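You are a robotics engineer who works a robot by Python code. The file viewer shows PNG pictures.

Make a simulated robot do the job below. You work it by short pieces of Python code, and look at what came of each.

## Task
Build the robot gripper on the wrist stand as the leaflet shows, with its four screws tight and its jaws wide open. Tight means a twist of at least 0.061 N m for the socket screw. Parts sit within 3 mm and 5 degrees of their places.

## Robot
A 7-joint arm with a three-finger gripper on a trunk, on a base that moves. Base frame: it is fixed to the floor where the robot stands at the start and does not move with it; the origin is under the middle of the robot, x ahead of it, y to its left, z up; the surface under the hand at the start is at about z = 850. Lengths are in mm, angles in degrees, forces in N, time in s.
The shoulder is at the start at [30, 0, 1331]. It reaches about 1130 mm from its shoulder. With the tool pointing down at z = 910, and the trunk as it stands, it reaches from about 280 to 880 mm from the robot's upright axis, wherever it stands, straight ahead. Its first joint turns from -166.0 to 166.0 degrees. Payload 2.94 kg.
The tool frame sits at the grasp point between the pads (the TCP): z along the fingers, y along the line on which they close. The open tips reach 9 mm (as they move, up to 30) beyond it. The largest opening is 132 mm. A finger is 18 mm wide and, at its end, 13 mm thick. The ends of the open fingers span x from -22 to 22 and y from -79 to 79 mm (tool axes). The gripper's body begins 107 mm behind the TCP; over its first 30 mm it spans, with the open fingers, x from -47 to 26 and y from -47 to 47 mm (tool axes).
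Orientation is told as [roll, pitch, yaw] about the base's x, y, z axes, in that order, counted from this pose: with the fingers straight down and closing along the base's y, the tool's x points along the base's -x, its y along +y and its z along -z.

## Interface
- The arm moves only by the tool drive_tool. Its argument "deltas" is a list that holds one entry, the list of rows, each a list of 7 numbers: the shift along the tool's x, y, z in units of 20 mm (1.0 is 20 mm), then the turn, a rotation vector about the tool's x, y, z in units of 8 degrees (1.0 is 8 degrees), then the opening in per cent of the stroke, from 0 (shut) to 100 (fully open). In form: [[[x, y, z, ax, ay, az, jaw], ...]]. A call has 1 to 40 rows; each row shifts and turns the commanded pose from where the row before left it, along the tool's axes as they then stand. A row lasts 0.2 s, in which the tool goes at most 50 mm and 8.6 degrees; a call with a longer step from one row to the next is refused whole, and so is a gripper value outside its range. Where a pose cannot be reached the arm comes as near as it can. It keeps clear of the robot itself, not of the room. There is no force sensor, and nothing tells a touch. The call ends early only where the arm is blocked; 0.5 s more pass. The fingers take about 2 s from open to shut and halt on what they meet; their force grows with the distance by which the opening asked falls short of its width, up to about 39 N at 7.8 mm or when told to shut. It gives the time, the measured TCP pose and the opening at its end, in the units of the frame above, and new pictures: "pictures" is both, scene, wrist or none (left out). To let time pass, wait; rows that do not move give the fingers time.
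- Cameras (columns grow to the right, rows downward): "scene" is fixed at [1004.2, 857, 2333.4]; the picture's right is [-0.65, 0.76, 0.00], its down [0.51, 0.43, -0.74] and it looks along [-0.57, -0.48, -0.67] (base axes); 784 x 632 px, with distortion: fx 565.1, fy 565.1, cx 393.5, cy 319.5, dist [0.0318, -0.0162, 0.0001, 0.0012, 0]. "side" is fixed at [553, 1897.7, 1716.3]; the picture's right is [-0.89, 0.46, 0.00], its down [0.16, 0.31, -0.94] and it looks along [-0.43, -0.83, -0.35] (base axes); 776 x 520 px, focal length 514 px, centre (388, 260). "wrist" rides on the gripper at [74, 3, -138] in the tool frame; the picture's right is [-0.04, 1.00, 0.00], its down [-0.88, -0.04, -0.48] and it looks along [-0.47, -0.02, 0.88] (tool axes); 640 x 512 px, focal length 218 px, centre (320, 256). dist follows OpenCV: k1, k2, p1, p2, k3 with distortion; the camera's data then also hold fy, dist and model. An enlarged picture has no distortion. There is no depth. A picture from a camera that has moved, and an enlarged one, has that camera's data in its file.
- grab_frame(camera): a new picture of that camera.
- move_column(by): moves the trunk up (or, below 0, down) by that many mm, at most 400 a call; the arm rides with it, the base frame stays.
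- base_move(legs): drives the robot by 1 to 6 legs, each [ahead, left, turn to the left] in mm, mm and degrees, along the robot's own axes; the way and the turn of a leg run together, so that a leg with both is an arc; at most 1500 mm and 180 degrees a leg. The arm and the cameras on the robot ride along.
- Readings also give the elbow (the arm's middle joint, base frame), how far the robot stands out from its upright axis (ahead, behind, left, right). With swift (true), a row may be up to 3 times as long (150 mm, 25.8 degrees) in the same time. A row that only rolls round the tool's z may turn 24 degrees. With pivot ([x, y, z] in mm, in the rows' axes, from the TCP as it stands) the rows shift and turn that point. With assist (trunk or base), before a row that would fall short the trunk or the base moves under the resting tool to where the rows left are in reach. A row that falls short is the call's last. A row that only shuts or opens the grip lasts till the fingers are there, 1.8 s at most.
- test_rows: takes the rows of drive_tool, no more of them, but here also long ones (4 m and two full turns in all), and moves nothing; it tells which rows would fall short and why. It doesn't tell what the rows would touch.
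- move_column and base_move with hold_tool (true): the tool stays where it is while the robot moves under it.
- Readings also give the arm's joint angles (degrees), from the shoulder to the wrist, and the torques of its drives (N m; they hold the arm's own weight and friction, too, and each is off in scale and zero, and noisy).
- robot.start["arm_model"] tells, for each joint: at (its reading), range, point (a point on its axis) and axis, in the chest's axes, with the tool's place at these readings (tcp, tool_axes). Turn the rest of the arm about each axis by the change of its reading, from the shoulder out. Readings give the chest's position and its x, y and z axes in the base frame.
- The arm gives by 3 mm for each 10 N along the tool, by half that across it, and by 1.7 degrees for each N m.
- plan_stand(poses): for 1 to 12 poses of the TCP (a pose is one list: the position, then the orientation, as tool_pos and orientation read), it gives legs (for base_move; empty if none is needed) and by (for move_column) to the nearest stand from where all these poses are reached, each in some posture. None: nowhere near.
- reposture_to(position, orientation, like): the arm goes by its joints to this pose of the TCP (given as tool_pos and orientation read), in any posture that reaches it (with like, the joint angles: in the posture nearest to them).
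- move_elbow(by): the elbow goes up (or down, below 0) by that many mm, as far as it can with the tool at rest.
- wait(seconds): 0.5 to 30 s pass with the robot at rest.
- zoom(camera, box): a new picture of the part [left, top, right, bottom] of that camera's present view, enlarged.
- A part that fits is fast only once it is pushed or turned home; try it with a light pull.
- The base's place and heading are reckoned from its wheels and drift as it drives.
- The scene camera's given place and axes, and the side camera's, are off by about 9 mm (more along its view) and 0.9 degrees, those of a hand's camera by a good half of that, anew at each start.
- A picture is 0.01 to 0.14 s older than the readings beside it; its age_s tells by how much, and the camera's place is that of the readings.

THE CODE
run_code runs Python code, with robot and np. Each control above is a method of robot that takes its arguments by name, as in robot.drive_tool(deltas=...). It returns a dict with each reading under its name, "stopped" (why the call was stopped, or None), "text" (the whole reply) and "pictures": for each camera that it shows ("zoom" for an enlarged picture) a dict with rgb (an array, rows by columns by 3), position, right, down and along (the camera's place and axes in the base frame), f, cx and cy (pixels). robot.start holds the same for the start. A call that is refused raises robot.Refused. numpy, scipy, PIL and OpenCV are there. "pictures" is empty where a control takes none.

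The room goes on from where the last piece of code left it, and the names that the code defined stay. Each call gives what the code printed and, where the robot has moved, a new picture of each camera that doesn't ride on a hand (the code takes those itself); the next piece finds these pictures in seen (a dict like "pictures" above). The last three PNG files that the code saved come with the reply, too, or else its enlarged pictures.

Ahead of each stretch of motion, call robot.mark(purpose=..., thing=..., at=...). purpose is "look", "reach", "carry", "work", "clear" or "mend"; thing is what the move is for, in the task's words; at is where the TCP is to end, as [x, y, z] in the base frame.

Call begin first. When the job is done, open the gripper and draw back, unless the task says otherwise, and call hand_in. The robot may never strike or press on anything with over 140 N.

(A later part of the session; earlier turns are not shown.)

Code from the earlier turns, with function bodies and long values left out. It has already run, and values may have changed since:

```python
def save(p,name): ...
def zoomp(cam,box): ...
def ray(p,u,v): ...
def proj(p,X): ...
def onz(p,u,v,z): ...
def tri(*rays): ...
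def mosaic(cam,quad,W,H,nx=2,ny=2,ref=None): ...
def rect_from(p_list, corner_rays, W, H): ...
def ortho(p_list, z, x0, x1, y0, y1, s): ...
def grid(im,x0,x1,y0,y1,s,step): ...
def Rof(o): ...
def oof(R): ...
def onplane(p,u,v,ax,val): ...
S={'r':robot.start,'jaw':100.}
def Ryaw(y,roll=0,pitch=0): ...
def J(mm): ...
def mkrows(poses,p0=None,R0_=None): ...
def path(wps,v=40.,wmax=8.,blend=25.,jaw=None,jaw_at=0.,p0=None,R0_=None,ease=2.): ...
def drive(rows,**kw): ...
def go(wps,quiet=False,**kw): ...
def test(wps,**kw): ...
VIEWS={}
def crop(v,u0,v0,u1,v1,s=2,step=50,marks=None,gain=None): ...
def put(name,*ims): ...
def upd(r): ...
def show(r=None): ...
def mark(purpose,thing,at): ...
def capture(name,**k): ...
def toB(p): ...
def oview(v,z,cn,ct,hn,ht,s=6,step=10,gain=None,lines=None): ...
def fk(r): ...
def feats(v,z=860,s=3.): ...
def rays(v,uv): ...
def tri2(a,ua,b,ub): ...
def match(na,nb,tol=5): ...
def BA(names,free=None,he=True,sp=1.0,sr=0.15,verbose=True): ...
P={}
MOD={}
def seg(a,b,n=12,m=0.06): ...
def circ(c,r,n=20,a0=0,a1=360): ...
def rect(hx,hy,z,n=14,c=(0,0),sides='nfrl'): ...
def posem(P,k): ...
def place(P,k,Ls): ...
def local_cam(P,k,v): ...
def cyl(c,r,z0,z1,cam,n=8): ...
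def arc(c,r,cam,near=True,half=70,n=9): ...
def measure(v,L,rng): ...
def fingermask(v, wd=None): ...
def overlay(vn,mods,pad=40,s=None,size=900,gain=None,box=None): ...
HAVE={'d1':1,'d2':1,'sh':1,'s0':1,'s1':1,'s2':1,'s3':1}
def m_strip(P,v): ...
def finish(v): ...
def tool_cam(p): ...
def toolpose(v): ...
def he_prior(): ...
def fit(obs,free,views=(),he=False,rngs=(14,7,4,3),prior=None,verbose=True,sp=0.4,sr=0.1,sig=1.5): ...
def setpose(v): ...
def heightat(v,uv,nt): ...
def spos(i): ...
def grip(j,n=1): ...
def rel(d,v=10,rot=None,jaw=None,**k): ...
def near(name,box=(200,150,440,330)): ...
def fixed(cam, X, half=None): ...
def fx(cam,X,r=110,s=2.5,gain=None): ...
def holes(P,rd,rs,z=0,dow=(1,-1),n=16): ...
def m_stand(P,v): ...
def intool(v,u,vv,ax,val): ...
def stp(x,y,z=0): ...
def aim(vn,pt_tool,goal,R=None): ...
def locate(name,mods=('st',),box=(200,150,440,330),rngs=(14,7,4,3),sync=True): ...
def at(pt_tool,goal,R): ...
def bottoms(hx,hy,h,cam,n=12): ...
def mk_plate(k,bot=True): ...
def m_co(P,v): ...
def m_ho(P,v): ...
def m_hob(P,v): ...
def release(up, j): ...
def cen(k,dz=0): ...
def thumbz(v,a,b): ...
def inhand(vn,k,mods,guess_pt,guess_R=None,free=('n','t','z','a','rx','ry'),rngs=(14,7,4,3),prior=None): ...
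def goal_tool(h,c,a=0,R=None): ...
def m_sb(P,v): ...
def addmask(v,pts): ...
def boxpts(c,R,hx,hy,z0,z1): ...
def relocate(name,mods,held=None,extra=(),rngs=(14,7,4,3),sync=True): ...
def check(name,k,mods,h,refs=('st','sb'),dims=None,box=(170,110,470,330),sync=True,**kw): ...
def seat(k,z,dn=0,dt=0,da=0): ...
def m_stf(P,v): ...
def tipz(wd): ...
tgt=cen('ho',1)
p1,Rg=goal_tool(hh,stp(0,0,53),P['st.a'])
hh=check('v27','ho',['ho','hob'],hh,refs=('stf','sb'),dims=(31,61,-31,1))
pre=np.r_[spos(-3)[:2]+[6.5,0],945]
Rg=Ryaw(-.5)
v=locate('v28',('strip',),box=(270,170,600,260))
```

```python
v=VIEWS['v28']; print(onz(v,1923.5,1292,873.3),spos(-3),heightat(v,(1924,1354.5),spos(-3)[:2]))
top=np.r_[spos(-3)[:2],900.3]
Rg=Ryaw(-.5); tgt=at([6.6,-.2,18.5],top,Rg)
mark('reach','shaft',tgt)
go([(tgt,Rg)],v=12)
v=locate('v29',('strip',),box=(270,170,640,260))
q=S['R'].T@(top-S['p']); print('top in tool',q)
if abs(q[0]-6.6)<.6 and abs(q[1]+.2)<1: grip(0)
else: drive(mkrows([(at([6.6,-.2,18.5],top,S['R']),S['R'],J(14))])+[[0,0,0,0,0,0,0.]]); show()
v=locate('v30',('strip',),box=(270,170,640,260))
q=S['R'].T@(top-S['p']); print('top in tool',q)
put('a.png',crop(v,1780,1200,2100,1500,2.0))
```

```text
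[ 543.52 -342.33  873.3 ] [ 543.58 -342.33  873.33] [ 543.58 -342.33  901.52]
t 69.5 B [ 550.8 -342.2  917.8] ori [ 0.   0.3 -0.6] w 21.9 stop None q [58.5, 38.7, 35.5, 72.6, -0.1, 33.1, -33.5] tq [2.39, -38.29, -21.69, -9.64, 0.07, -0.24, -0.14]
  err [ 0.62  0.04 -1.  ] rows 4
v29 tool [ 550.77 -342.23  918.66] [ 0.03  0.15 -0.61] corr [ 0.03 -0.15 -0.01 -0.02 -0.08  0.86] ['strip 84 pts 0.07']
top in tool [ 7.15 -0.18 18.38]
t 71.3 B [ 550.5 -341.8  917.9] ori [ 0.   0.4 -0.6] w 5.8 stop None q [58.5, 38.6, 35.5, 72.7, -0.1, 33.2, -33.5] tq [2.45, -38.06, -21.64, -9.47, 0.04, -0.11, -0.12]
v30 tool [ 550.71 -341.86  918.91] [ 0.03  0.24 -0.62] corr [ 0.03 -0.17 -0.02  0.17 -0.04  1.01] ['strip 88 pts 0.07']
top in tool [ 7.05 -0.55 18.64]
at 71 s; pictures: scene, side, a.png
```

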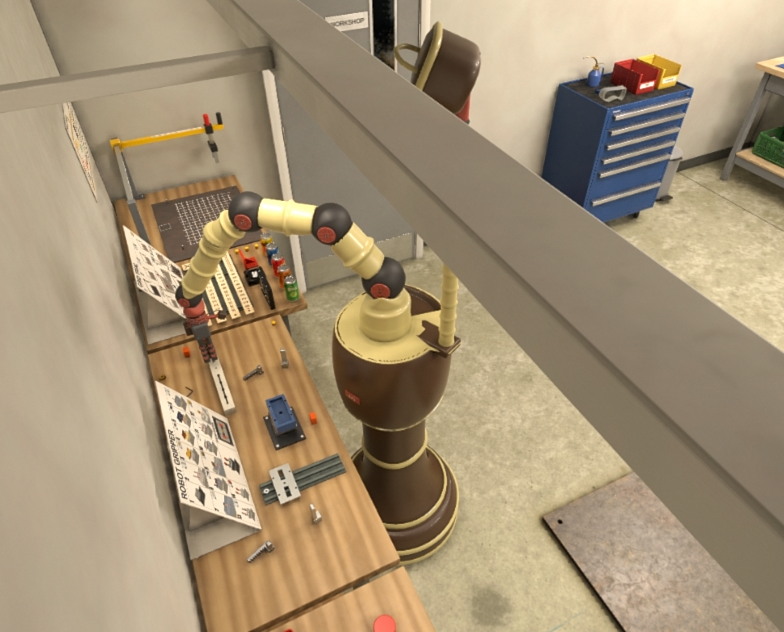

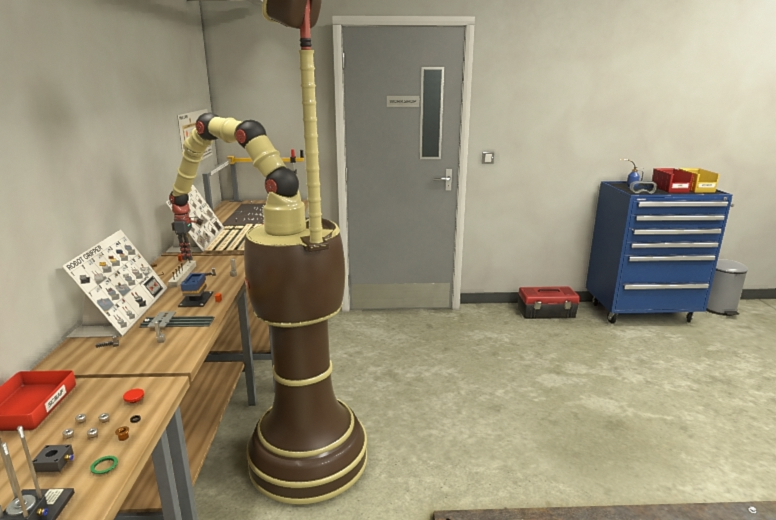

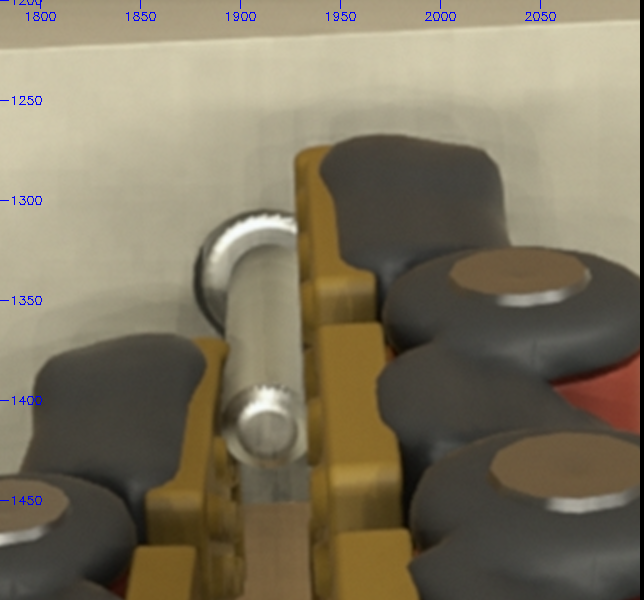

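```python
HAVE['sh']=0
def hop(x,y,z=0): return place(P,'ho',[np.array([[x,y,z]],float)])[0][0]
P['ho.rx']=P['ho.ry']=0
tip=np.array([6.8,-.5,57]); Rg=Ryaw(-.5,0,.2)
tgt=at(tip,hop(0,0,-12+6),Rg)
mark('carry','shaft',tgt)
go([(S['p']+[0,0,20],None,12),(S['p']+[0,0,85],None,30),(tgt+[0,0,40],Rg),(tgt,Rg,14)],blend=22)
v=locate('v31',('ho','stf','sb'),box=(200,150,440,330))
print('tip off hole',S['p']+S['R']@tip-hop(0,0,-12))
put('a.png',crop(v,1800,1200,2050,1500,2.4,gain=.7),fx('side',hop(0,0,0),r=50,s=7))
```

```text
t 76.0 B [411.9  28.9 990.8] ori [ 0.   0.4 -0.6] w 5.6 stop None q [22.0, 4.6, 47.7, 110.4, 0.3, 17.3, 2.6] tq [3.18, -23.44, -17.17, -6.1, 0.08, -0.26, -0.09]
  err [-2.57 -0.58 -1.85] rows 19
v31 tool [413.14  29.59 992.02] [ 0.17  0.33 -0.57] corr [ 0.17 -0.07  0.03  1.22  0.72  1.22] ['ho 134 pts 0.56', 'stf 59 pts 0.17', 'sb 58 pts 0.26']
tip off hole [-1.48  0.32  5.39]
at 76 s; pictures: scene, side, a.png
```

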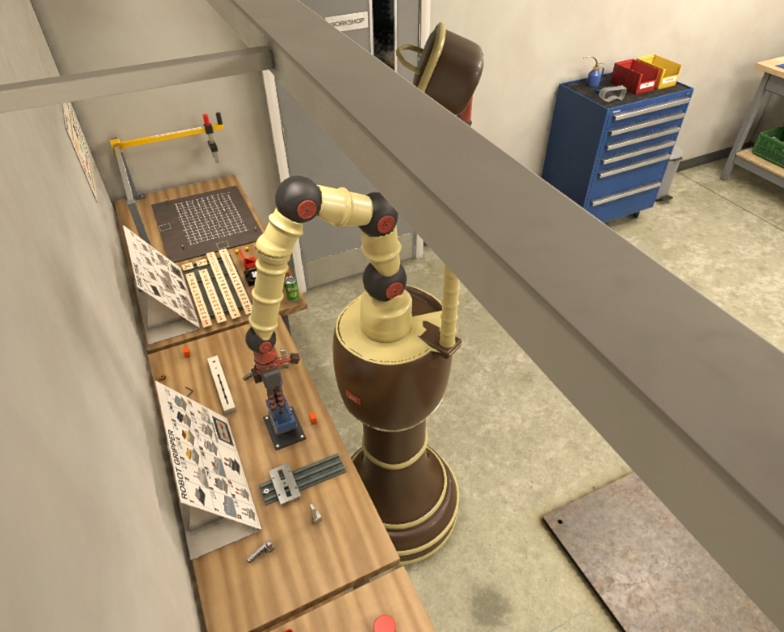

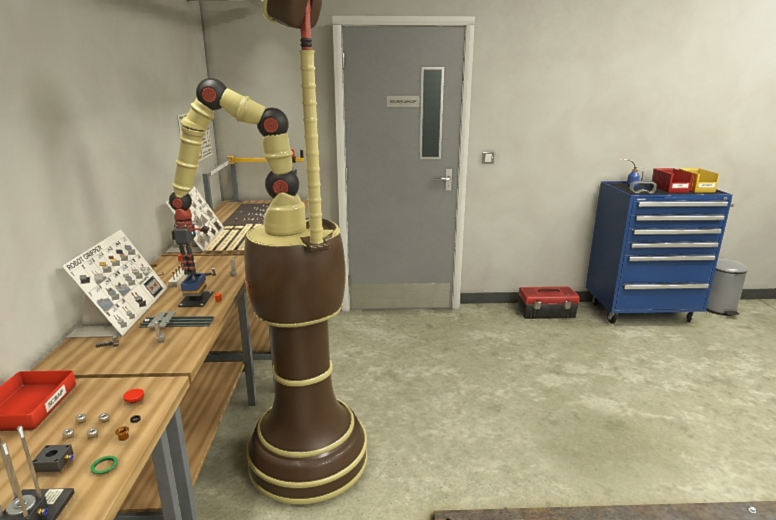

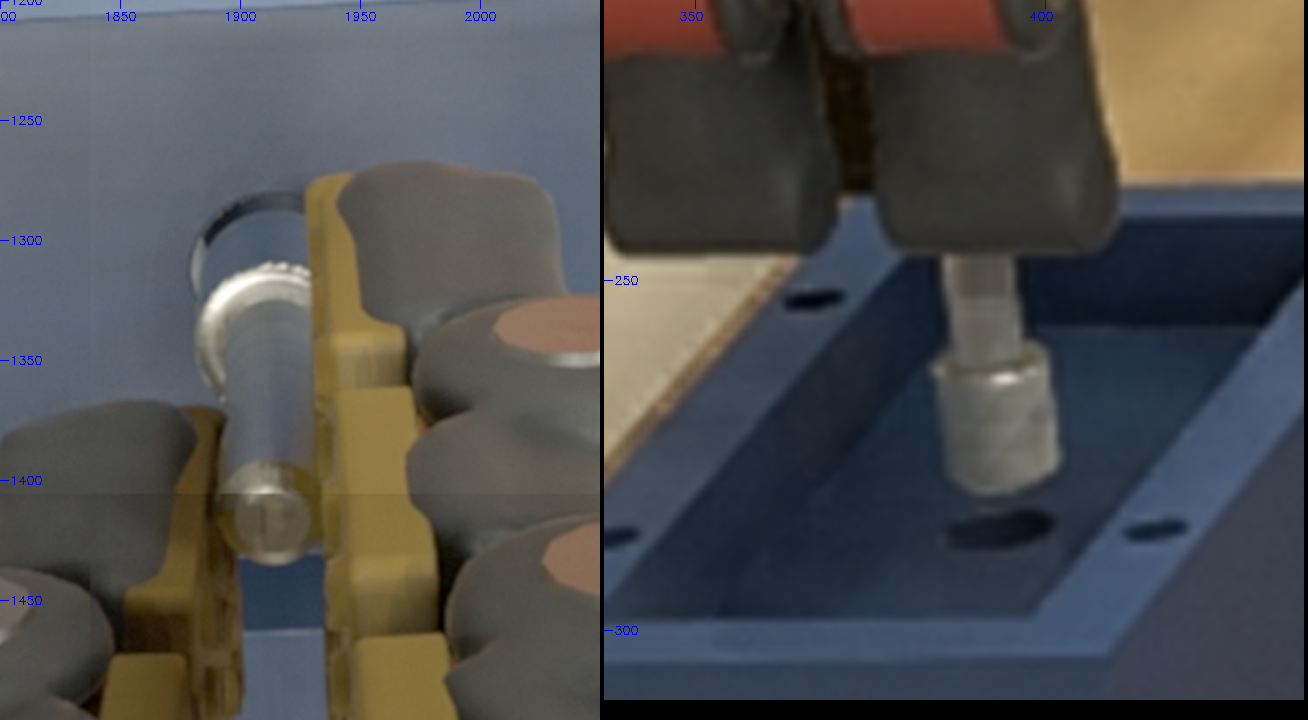

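```python
v=relocate('v31',('stf','sb'),sync=False); fingermask(v)
fit([('v31','ho')],['ho.n','ho.t','ho.a','ho.W','ho.L','ho.w','ho.l'],sig=.7)
print(cen('ho')-stp(0,0))
S['p'],S['R']=toolpose(v)
print('hole near edge',onz(v,1911,1279.5,P['ho.z']-12)+[5.3,0,0]-hop(0,0,-12),'collar',intool(v,1912,1309,2,55.5),'top',intool(v,1912,1414,2,17.5))
print('tip off hole',S['p']+S['R']@tip-hop(0,0,-12))
d=np.array([1.1,-.3,0]); p0=S['p']+d
mark('work','shaft',p0+[0,0,-16])
go([(p0+[0,0,-2],None,2.5),(p0+[0,0,-19.5],None,4)],blend=1,ease=1)
v=locate('v32',('ho','stf','sb'),sync=False)
put('a.png',crop(v,1800,1200,2050,1500,2.0,gain=.7),fx('side',hop(0,0,0),r=50,s=6))
```

```text
v31 [0.11 0.01 0.01 1.38 0.87 1.16]
   v31/stf:59/62,0.19 v31/sb:59/80,0.17
v31 tool [413.29  29.74 991.96] [ 0.11  0.41 -0.59]
ho.n=407.57(0.03) ho.t=29.09(0.01) ho.a=-0.35(0.03) ho.W=59.79(0.07) ho.L=119.75(0.04) ho.w=41.19(0.08) ho.l=102.21(0.04)
   v31/ho:136/208,0.17
[ 0.48  0.26 42.17]
hole near edge [-0.27 -0.04  0.  ] collar [ 8.36 -0.8  55.5 ] top [ 7.26 -0.31 17.5 ]
tip off hole [-1.48  0.33  5.33]
t 77.6 B [413.3  28.9 974.6] ori [ 0.1  0.2 -0.8] w 5.6 stop None q [22.1, 6.7, 48.9, 109.1, 0.5, 15.4, 2.3] tq [3.09, -20.85, -15.57, -5.36, 0.03, -0.1, -0.19]
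  err [-1.05 -0.58  2.14] rows 7
v32 tool [414.4   28.81 974.41] [ 0.14  0.6  -0.67] corr [ 0.04  0.4   0.13  1.06 -0.04 -0.19] ['ho 131 pts 0.39', 'stf 31 pts 1.08', 'sb 61 pts 0.40']
at 78 s; pictures: scene, side, a.png
```

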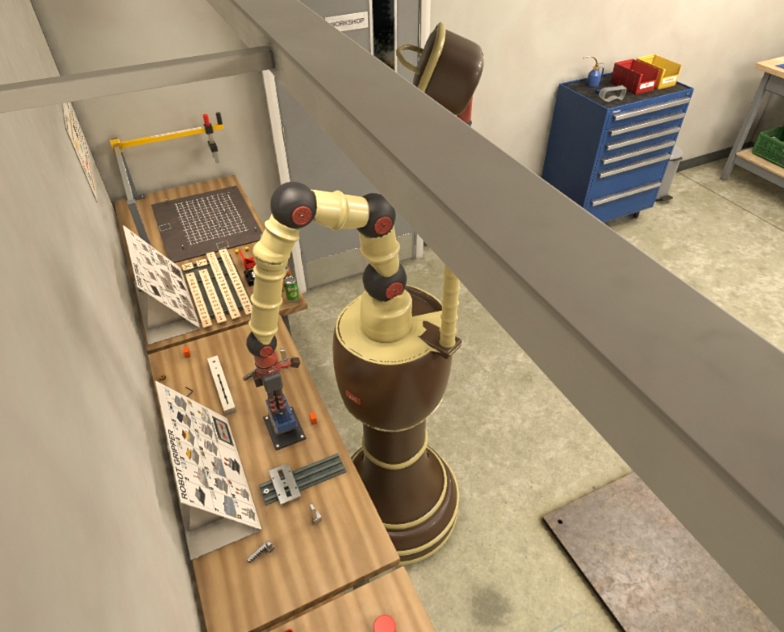

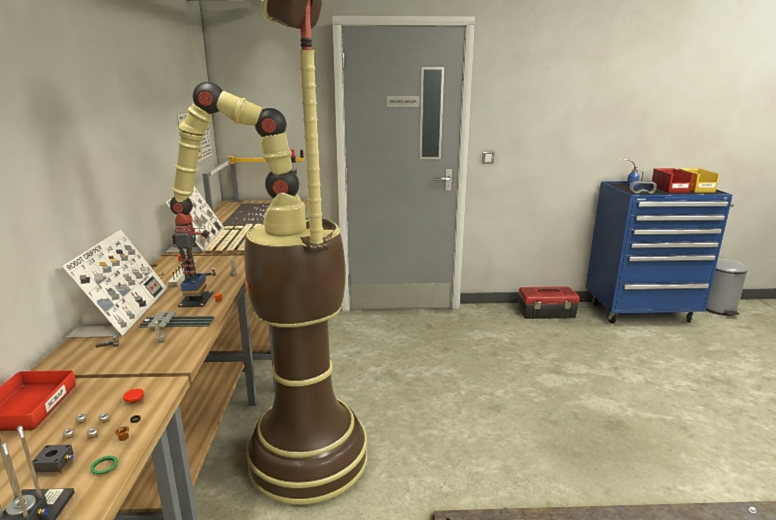

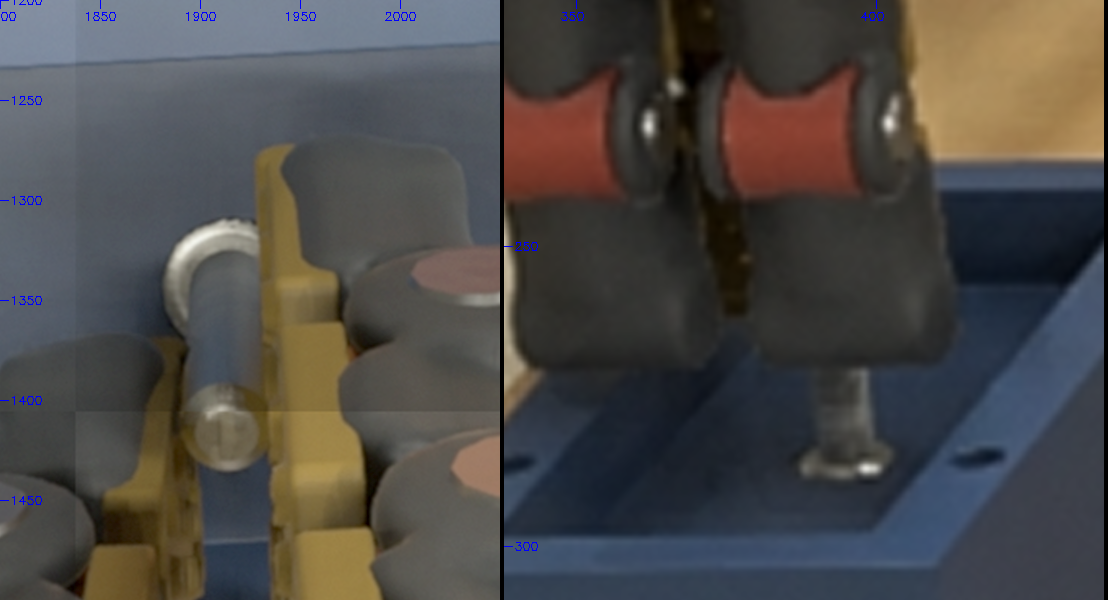

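```python
def tipz(wd): return float(30.3-60+np.sqrt(60**2-(wd/2-20.3)**2))+2.3
drive([[0,0,3/20,0,0,0,0],[0,0,0,0,0,0,0]]); show()
mark('clear','shaft',S['p']+[0,0,30])
release(5,J(20))
pre=np.array([523,227,925.]); Rg=Ryaw(-.5)
mark('reach','washer',pre)
go([(S['p']+[0,0,35],None,20),(pre+[-20,-30,70],Rg),(pre,Rg,22)],blend=30)
v=locate('v33',('co',),box=(170,110,470,330))
put('a.png',crop(v,1600,1150,2250,1550,1.6),fx('side',[523,227,862],r=60,s=5))
```

```text
t 78.1 B [413.5  29.  974.5] ori [-0.1  0.4 -0.7] w 5.6 stop None q [22.0, 7.1, 48.8, 108.7, -0.1, 15.7, 3.0] tq [1.74, -18.68, -13.9, -5.66, 0.2, -0.74, -0.18]
t 79.3 B [413.4  29.3 974.6] ori [-0.3  0.5 -0.3] w 19.7 stop None q [21.9, 6.8, 48.8, 109.0, -0.5, 15.6, 3.2] tq [2.36, -23.43, -17.46, -6.54, -0.02, -0.25, -0.12]
t 83.0 B [523.8 227.1 926.8] ori [-0.1 -0.4 -0.4] w 19.7 stop None q [0.9, 26.8, 42.6, 86.2, -0.4, 23.8, 24.1] tq [2.9, -33.19, -20.4, -8.5, 0.1, -0.16, -0.19]
  err [0.77 0.05 1.8 ] rows 13
v33 tool [523.33 227.4  926.25] [-0.02 -0.37 -0.37] corr [ 0.08  0.03  0.03 -0.44  0.34 -0.55] ['co 197 pts 0.41']
at 83 s; pictures: scene, side, a.png
```

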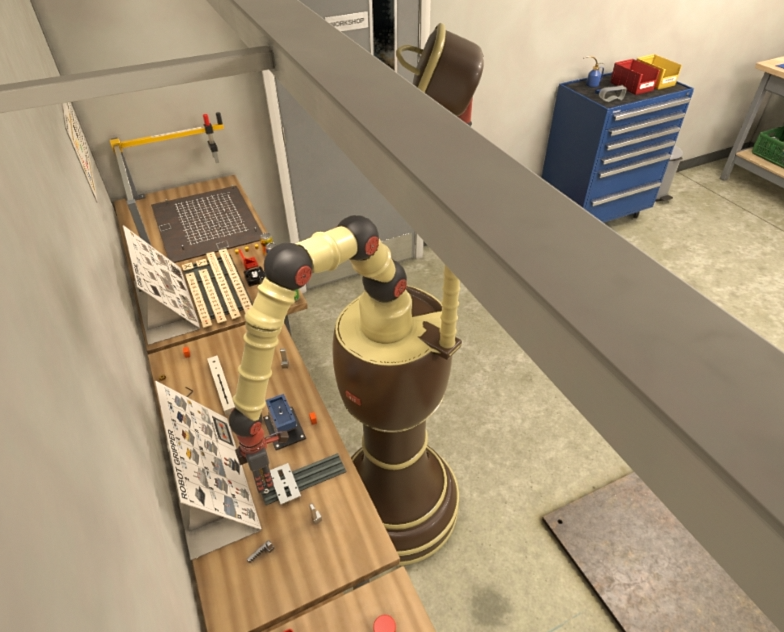

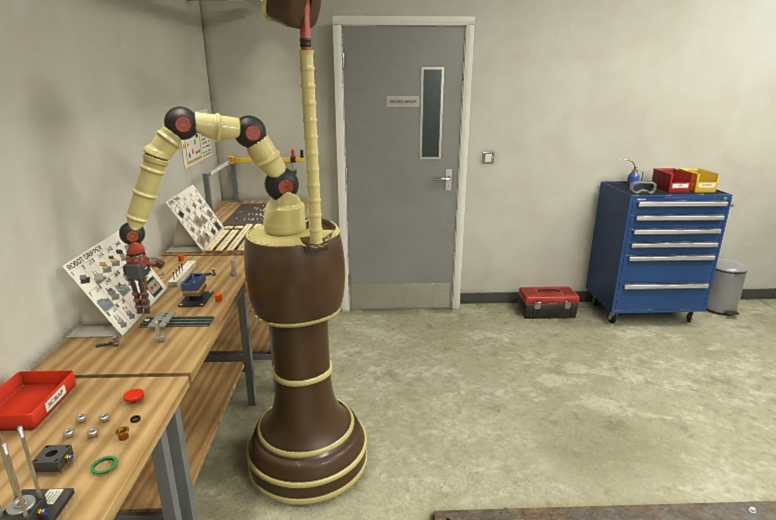

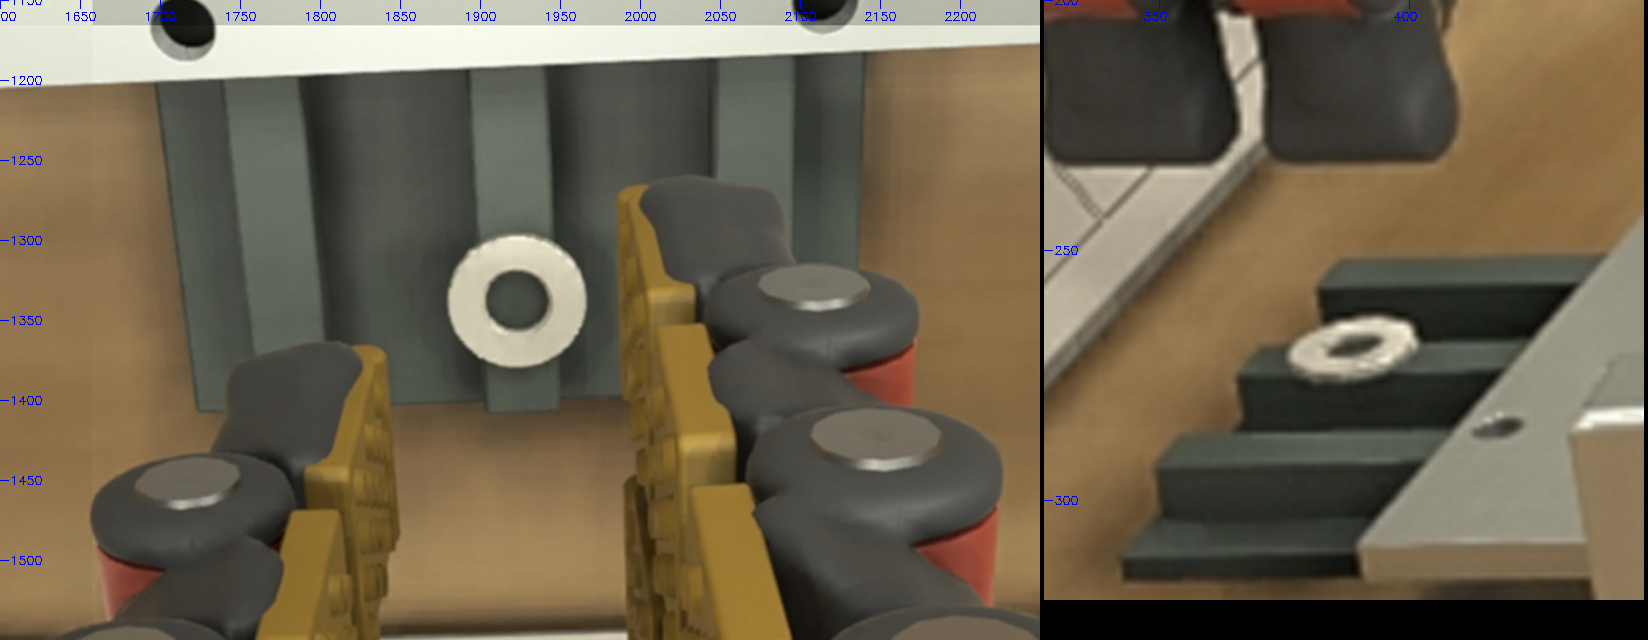

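```python
P.update({'wa.n':523,'wa.t':228,'wa.z':861.7,'wa.R':7.,'wa.r':3.25,'wa.h':2})
def m_wa(P,v):
    cam=local_cam(P,'wa',v)
    return place(P,'wa',[arc([0,0,0],P['wa.R'],cam,False,100,20),arc([0,0,0],P['wa.r'],cam,True,100,12),arc([0,0,-P['wa.h']],P['wa.R'],cam,True,60,12),arc([0,0,-P['wa.h']],P['wa.r'],cam,False,50,8)])
MOD['wa']=m_wa
fit([('v33','wa')],['wa.n','wa.t'],sig=.7)
fit([(n,m) for n in('v33','v5','v14','v19') for m in ('wa','co')],['wa.n','wa.t','wa.z','wa.R','wa.r','wa.h','co.W','co.L','co.n','co.t','co.z'],views=['v33','v19'],sig=.7,sp=1.2,sr=.15,rngs=(6,4,3))
v=VIEWS['v33']; S['p'],S['R']=toolpose(v); print(S['p'])
zr=P['co.z']-5
print([onz(v,*uv,zr)[1].round(1) for uv in [(1741,1215),(1789,1215),(1894,1215),(1943,1215),(2047,1215),(2097,1215)]], onz(v,1925,1407,zr))
put('a.png',overlay('v33',['wa'],size=500),crop(v,1960,1240,2120,1400,4,gain=.7),crop(v,1720,1340,1880,1500,4,gain=.7))
```

```text
wa.n=523.63(0.04) wa.t=227.80(0.03)
   v33/wa:30/52,0.37
wa.n=523.60(0.07) wa.t=227.59(0.06) wa.z=861.23(0.09) wa.R=7.06(0.03) wa.r=3.21(0.03) wa.h=0.00(0.08) co.W=60.03(0.03) co.L=119.81(0.04) co.n=468.68(0.04) co.t=228.10(0.06) co.z=864.89(0.07)
  v33 [ 0.09 -0.01  0.02 -0.58  0.13 -0.53]
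  v19 [ 0.07 -0.13  0.01  0.21  1.1   0.31]
   v33/wa:50/52,0.31 v33/co:203/224,0.33 v5/wa:52/52,0.28 v5/co:219/224,0.22 v14/wa:43/52,0.37 v14/co:203/224,0.23 v19/wa:18/52,0.18 v19/co:203/224,0.18
[523.19 227.19 926.27]
[np.float64(200.2), np.float64(207.7), np.float64(224.1), np.float64(231.8), np.float64(248.0), np.float64(255.8)] [536.29 227.26 859.89]
at 83 s; pictures: a.png
```

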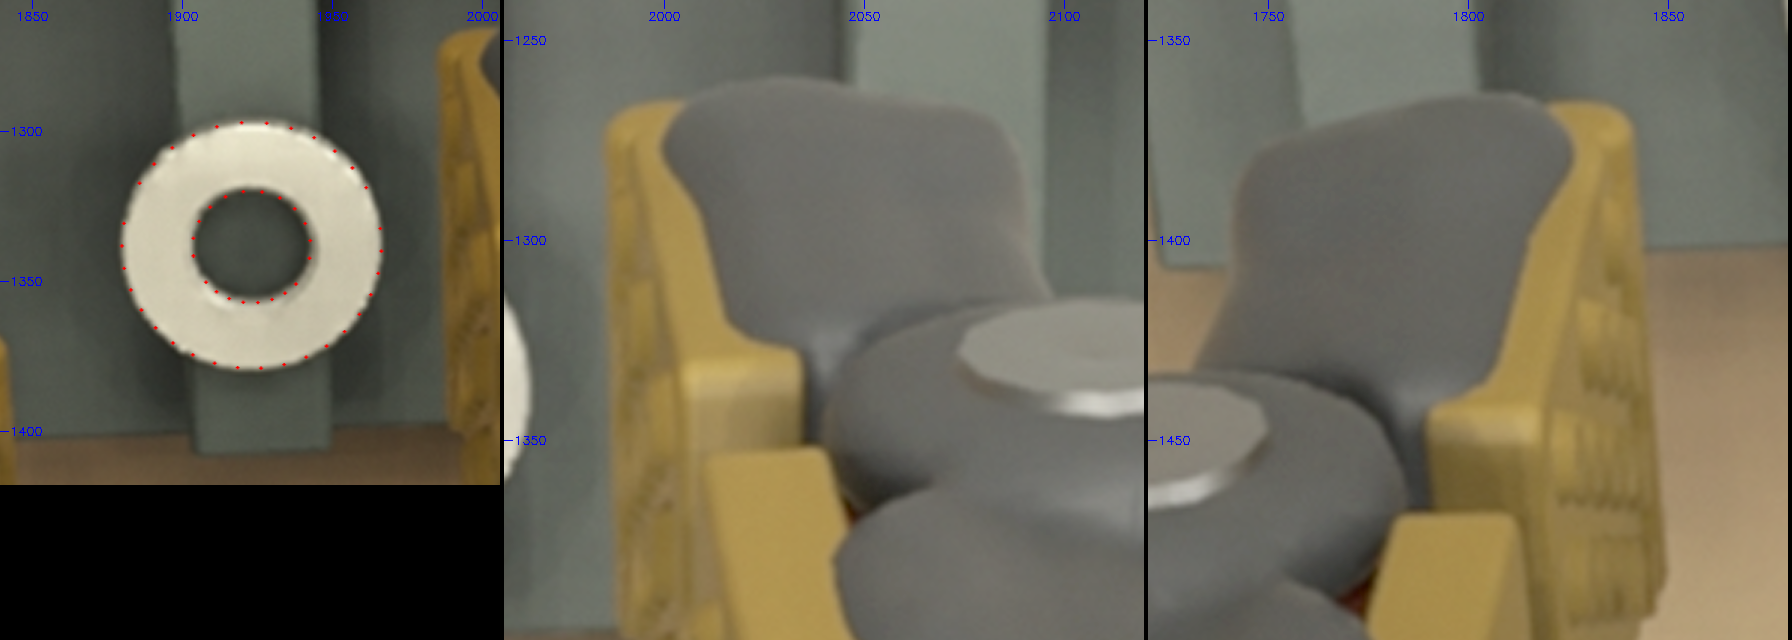

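```python
Rg=Ryaw(-.5); wc=np.array([P['wa.n'],P['wa.t'],861.1])
tgt=at([0,-.1,36],wc,Rg)
mark('reach','washer',tgt+[0,0,-9])
go([(tgt,Rg)],v=14,jaw=J(16.5))
v=locate('v34',('co','wa'),box=(170,110,470,330))
print('washer in tool',S['R'].T@(wc-S['p']))
put('a.png',crop(v,1700,1200,2150,1550,2))
```

```text
t 84.8 B [524.1 225.6 895.9] ori [ 0.1  0.3 -0.4] w 16.9 stop None q [1.2, 30.4, 43.1, 83.9, 0.6, 22.5, 23.0] tq [2.6, -33.93, -19.88, -7.38, 0.04, -0.25, -0.12]
  err [ 0.51 -2.13 -1.2 ] rows 5
v34 tool [524.39 226.76 897.05] [ 0.15  0.24 -0.36] corr [ 0.05 -0.06  0.04  0.28  1.19  1.15] ['co 196 pts 0.40', 'wa 41 pts 0.51']
washer in tool [ 0.65  0.74 35.95]
at 85 s; pictures: scene, side, a.png
```

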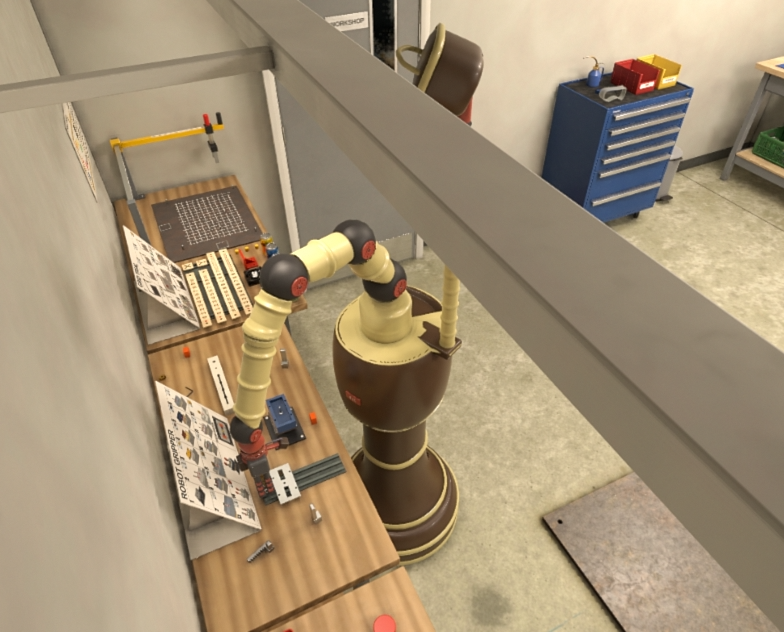

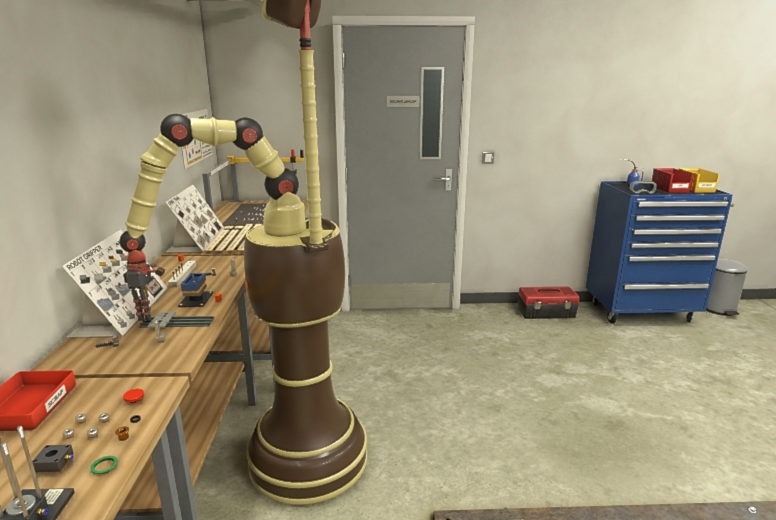

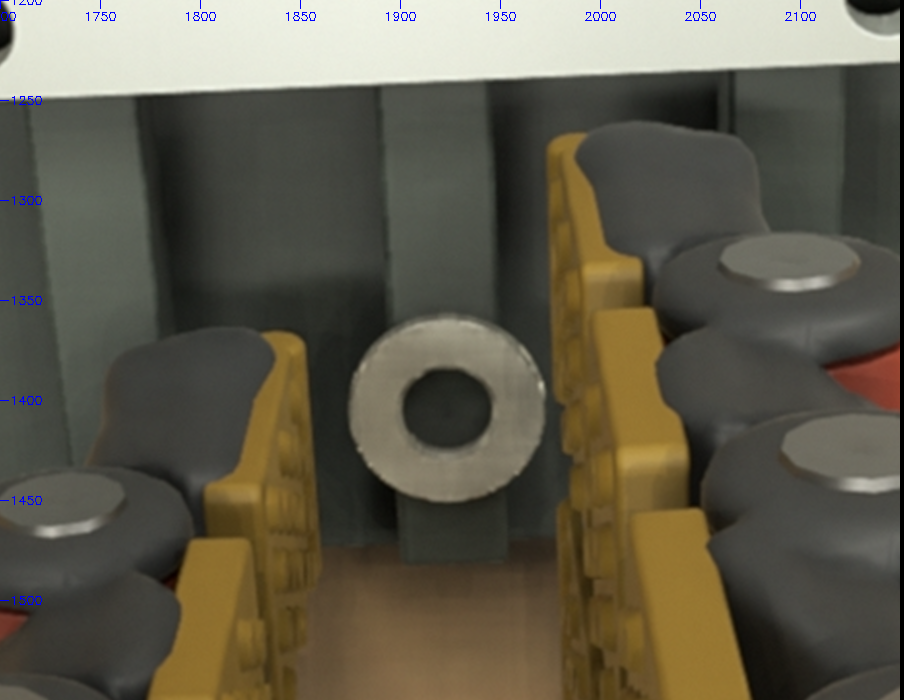

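```python
tgt=at([0,0,26.8],wc,S['R'])
go([(tgt+[0,0,6],None,3),(tgt,None,3)],blend=1,ease=1)
v=locate('v35',('co',),box=(170,110,470,330))
print('washer in tool',S['R'].T@(wc-S['p']))
put('a.png',crop(v,1700,1200,2150,1550,2),fx('side',[523,227,862],r=50,s=6))
```

```text
t 86.7 B [522.7 229.1 886.7] ori [ 0.1  0.2 -0.4] w 16.7 stop None q [0.9, 31.4, 43.4, 83.4, 0.5, 21.7, 23.3] tq [1.71, -31.94, -18.8, -7.06, 0.11, -0.26, -0.12]
  err [-0.98  1.59 -1.2 ] rows 5
v35 tool [523.25 227.97 888.21] [ 0.18  0.17 -0.4 ] corr [ 0.08 -0.03 -0.    0.52 -1.14  1.51] ['co 188 pts 0.46']
washer in tool [-0.43 -0.46 27.11]
at 87 s; pictures: scene, side, a.png
```

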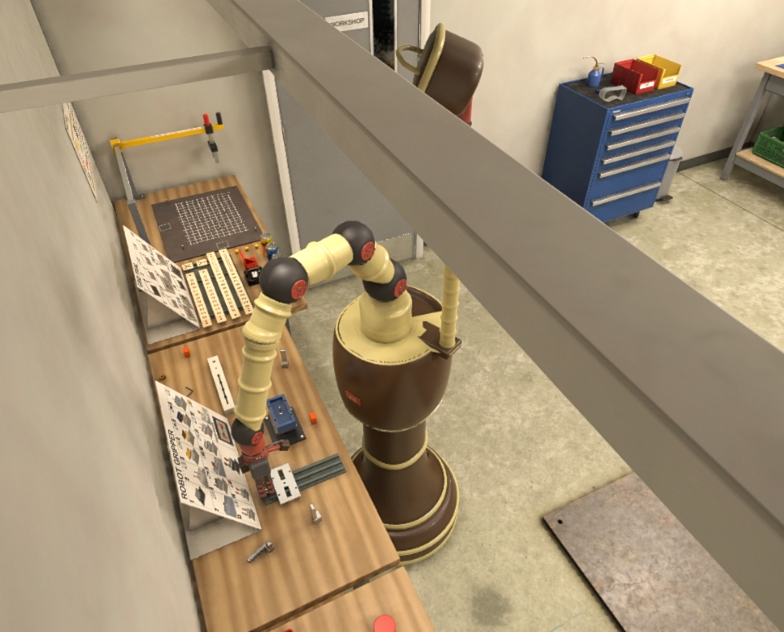

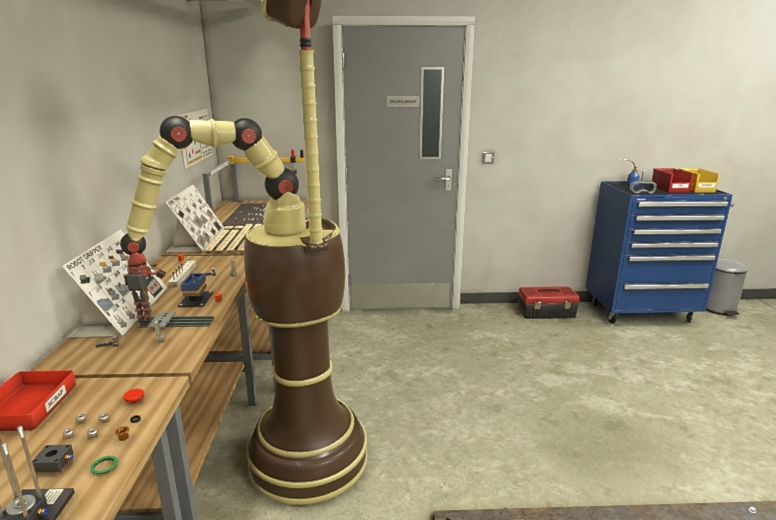

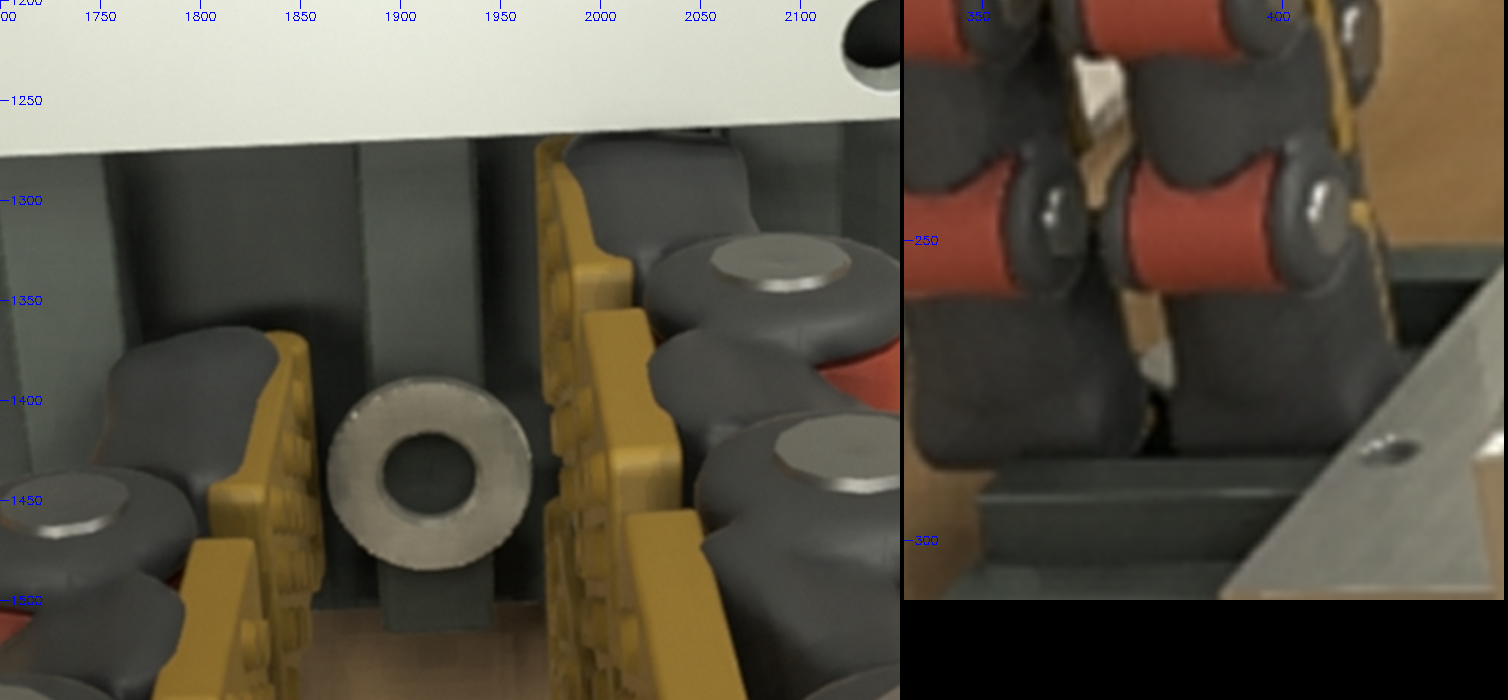

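```python
grip(J(9))
v=near('v36',(280,200,360,280)); a=crop(v,1780,1250,2080,1550,2)
mark('carry','washer',hop(0,0,45))
rel([0,0,15],v=8)
v=near('v37',(280,200,360,280))
put('a.png',a,crop(v,1780,1250,2080,1550,2))
```

```text
t 87.7 B [523.4 229.  886.7] ori [-0.   0.3 -0.4] w 12.6 stop None q [0.9, 31.6, 43.3, 83.2, 0.3, 21.9, 23.6] tq [2.8, -33.53, -19.26, -7.16, 0.09, -0.29, -0.16]
t 89.1 B [523.9 229.3 901.6] ori [-0.   0.3 -0.4] w 12.6 stop None q [0.9, 29.8, 43.0, 84.4, 0.3, 22.8, 23.6] tq [2.72, -33.77, -20.12, -7.23, 0.08, -0.18, -0.17]
  err [ 0.41  0.3  -0.1 ] rows 4
at 89 s; pictures: scene, side, a.png
```

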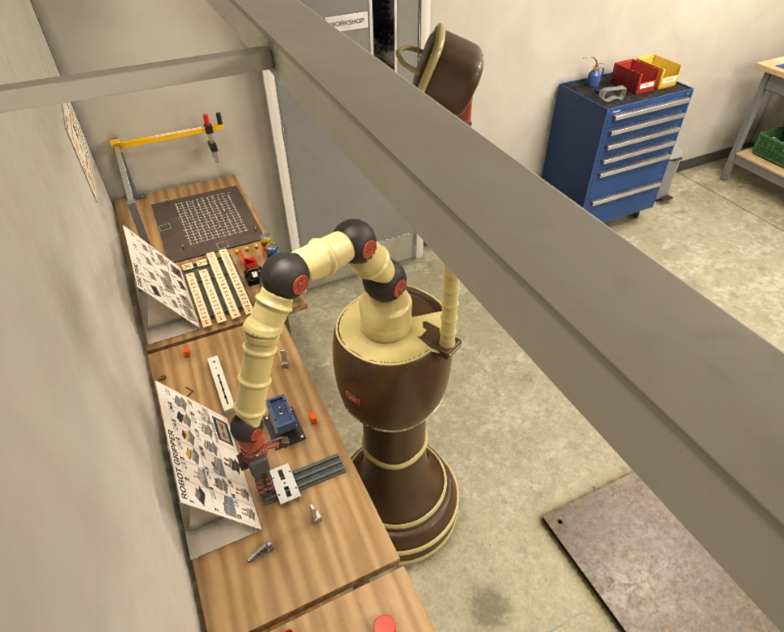

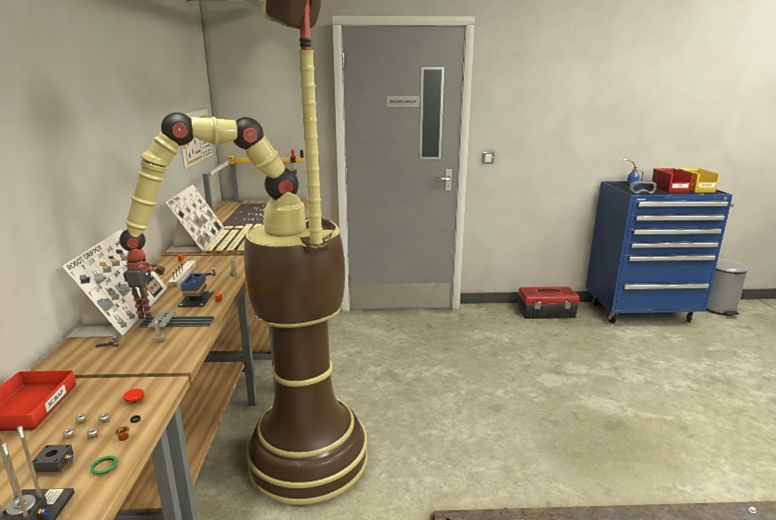

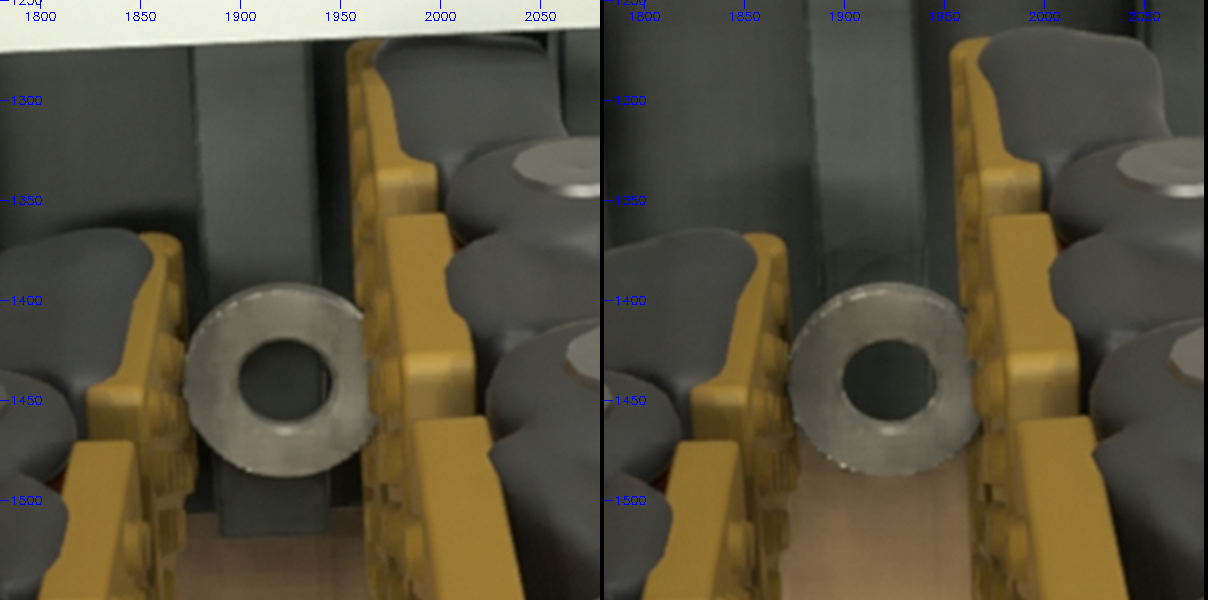

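```python
hw=intool(VIEWS['v37'],1923,1439,2,27.1); print(hw)
Rg=Ryaw(-.5); ztop=956.9
tgt=at(hw,np.r_[hop(0,0)[:2],ztop+7],Rg)
go([(S['p']+[-10,-20,85],None,30),(tgt+[0,0,22],Rg),(tgt,Rg,12)],blend=25)
v=locate('v38',('ho','stf','sb'))
print('washer off shaft',S['p']+S['R']@hw-np.r_[hop(0,0)[:2],ztop])
put('a.png',crop(v,1780,1250,2080,1550,2,marks=proj(v,np.r_[hop(0,0)[:2],ztop])),fx('side',hop(0,0,10),r=50,s=6))
```

```text
[-0.67  0.67 27.1 ]
t 92.5 B [406.9  27.6 991. ] ori [ 0.1 -0.3 -0.9] w 12.6 stop None q [22.2, 4.7, 48.6, 111.1, 0.2, 15.1, 2.8] tq [2.38, -23.13, -17.45, -6.2, -0.03, -0.16, -0.12]
  err [ 0.   -0.83  0.  ] rows 13
v38 tool [406.83  26.59 990.97] [ 0.1   0.14 -0.93] corr [ 0.01  0.44 -0.03 -0.07 -1.   -0.03] ['ho 133 pts 0.35', 'stf 47 pts 1.07', 'sb 63 pts 0.38']
washer off shaft [-0.13 -1.79  6.97]
at 93 s; pictures: scene, side, a.png
```

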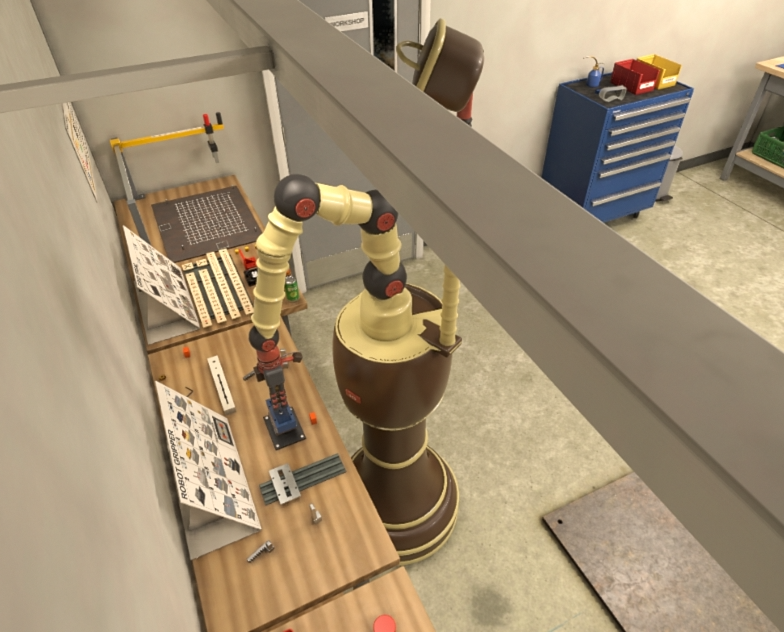

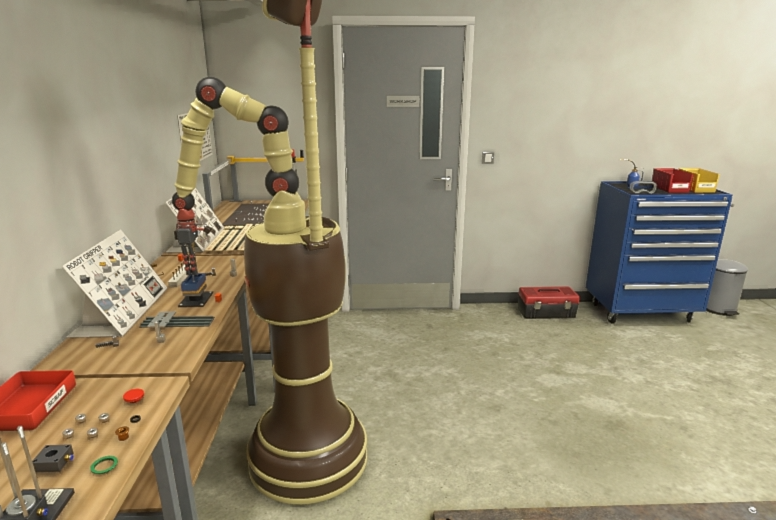

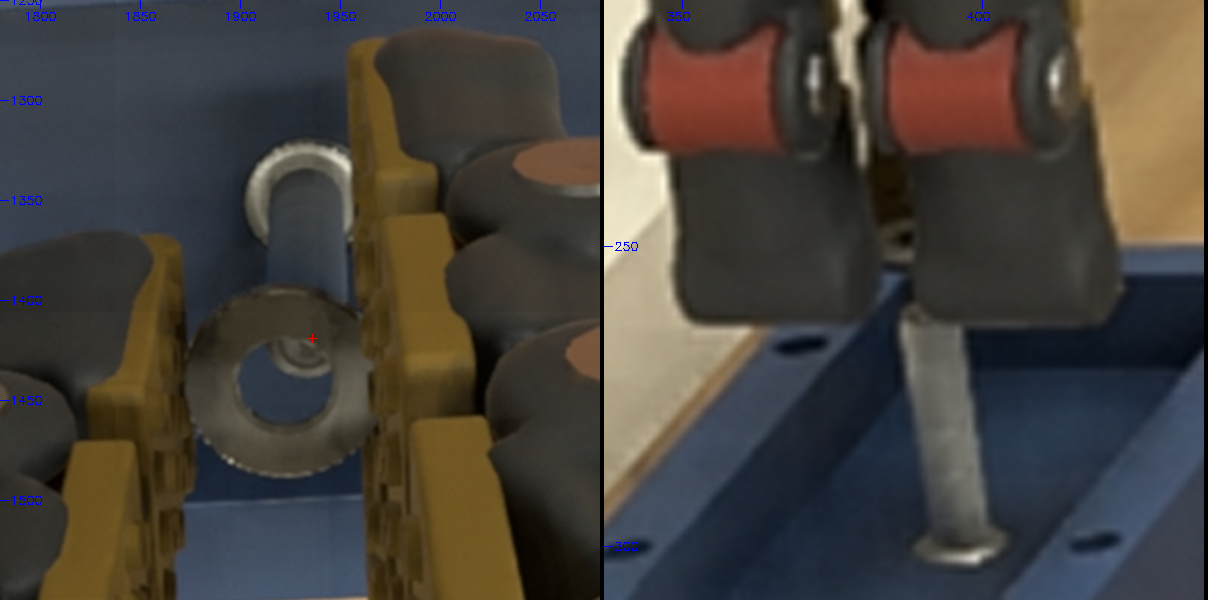

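```python
p0=S['p']+[.3,1.4,0]
mark('carry','washer',p0+[0,0,-16.5])
go([(p0+[0,0,-3],None,3),(p0+[0,0,-16.5],None,4)],blend=1,ease=1)
v=near('v39',(280,200,360,280))
put('a.png',crop(v,1780,1250,2080,1550,2),fx('side',hop(0,0,10),r=50,s=6))
```

```text
t 94.0 B [404.5  27.5 973.9] ori [ 0.1 -0.2 -0.9] w 12.6 stop None q [22.1, 6.6, 49.8, 109.9, 0.3, 13.3, 2.9] tq [2.73, -23.8, -17.36, -5.46, 0.05, -0.29, -0.14]
  err [-2.6  -0.49 -0.57] rows 6
at 94 s; pictures: scene, side, a.png
```

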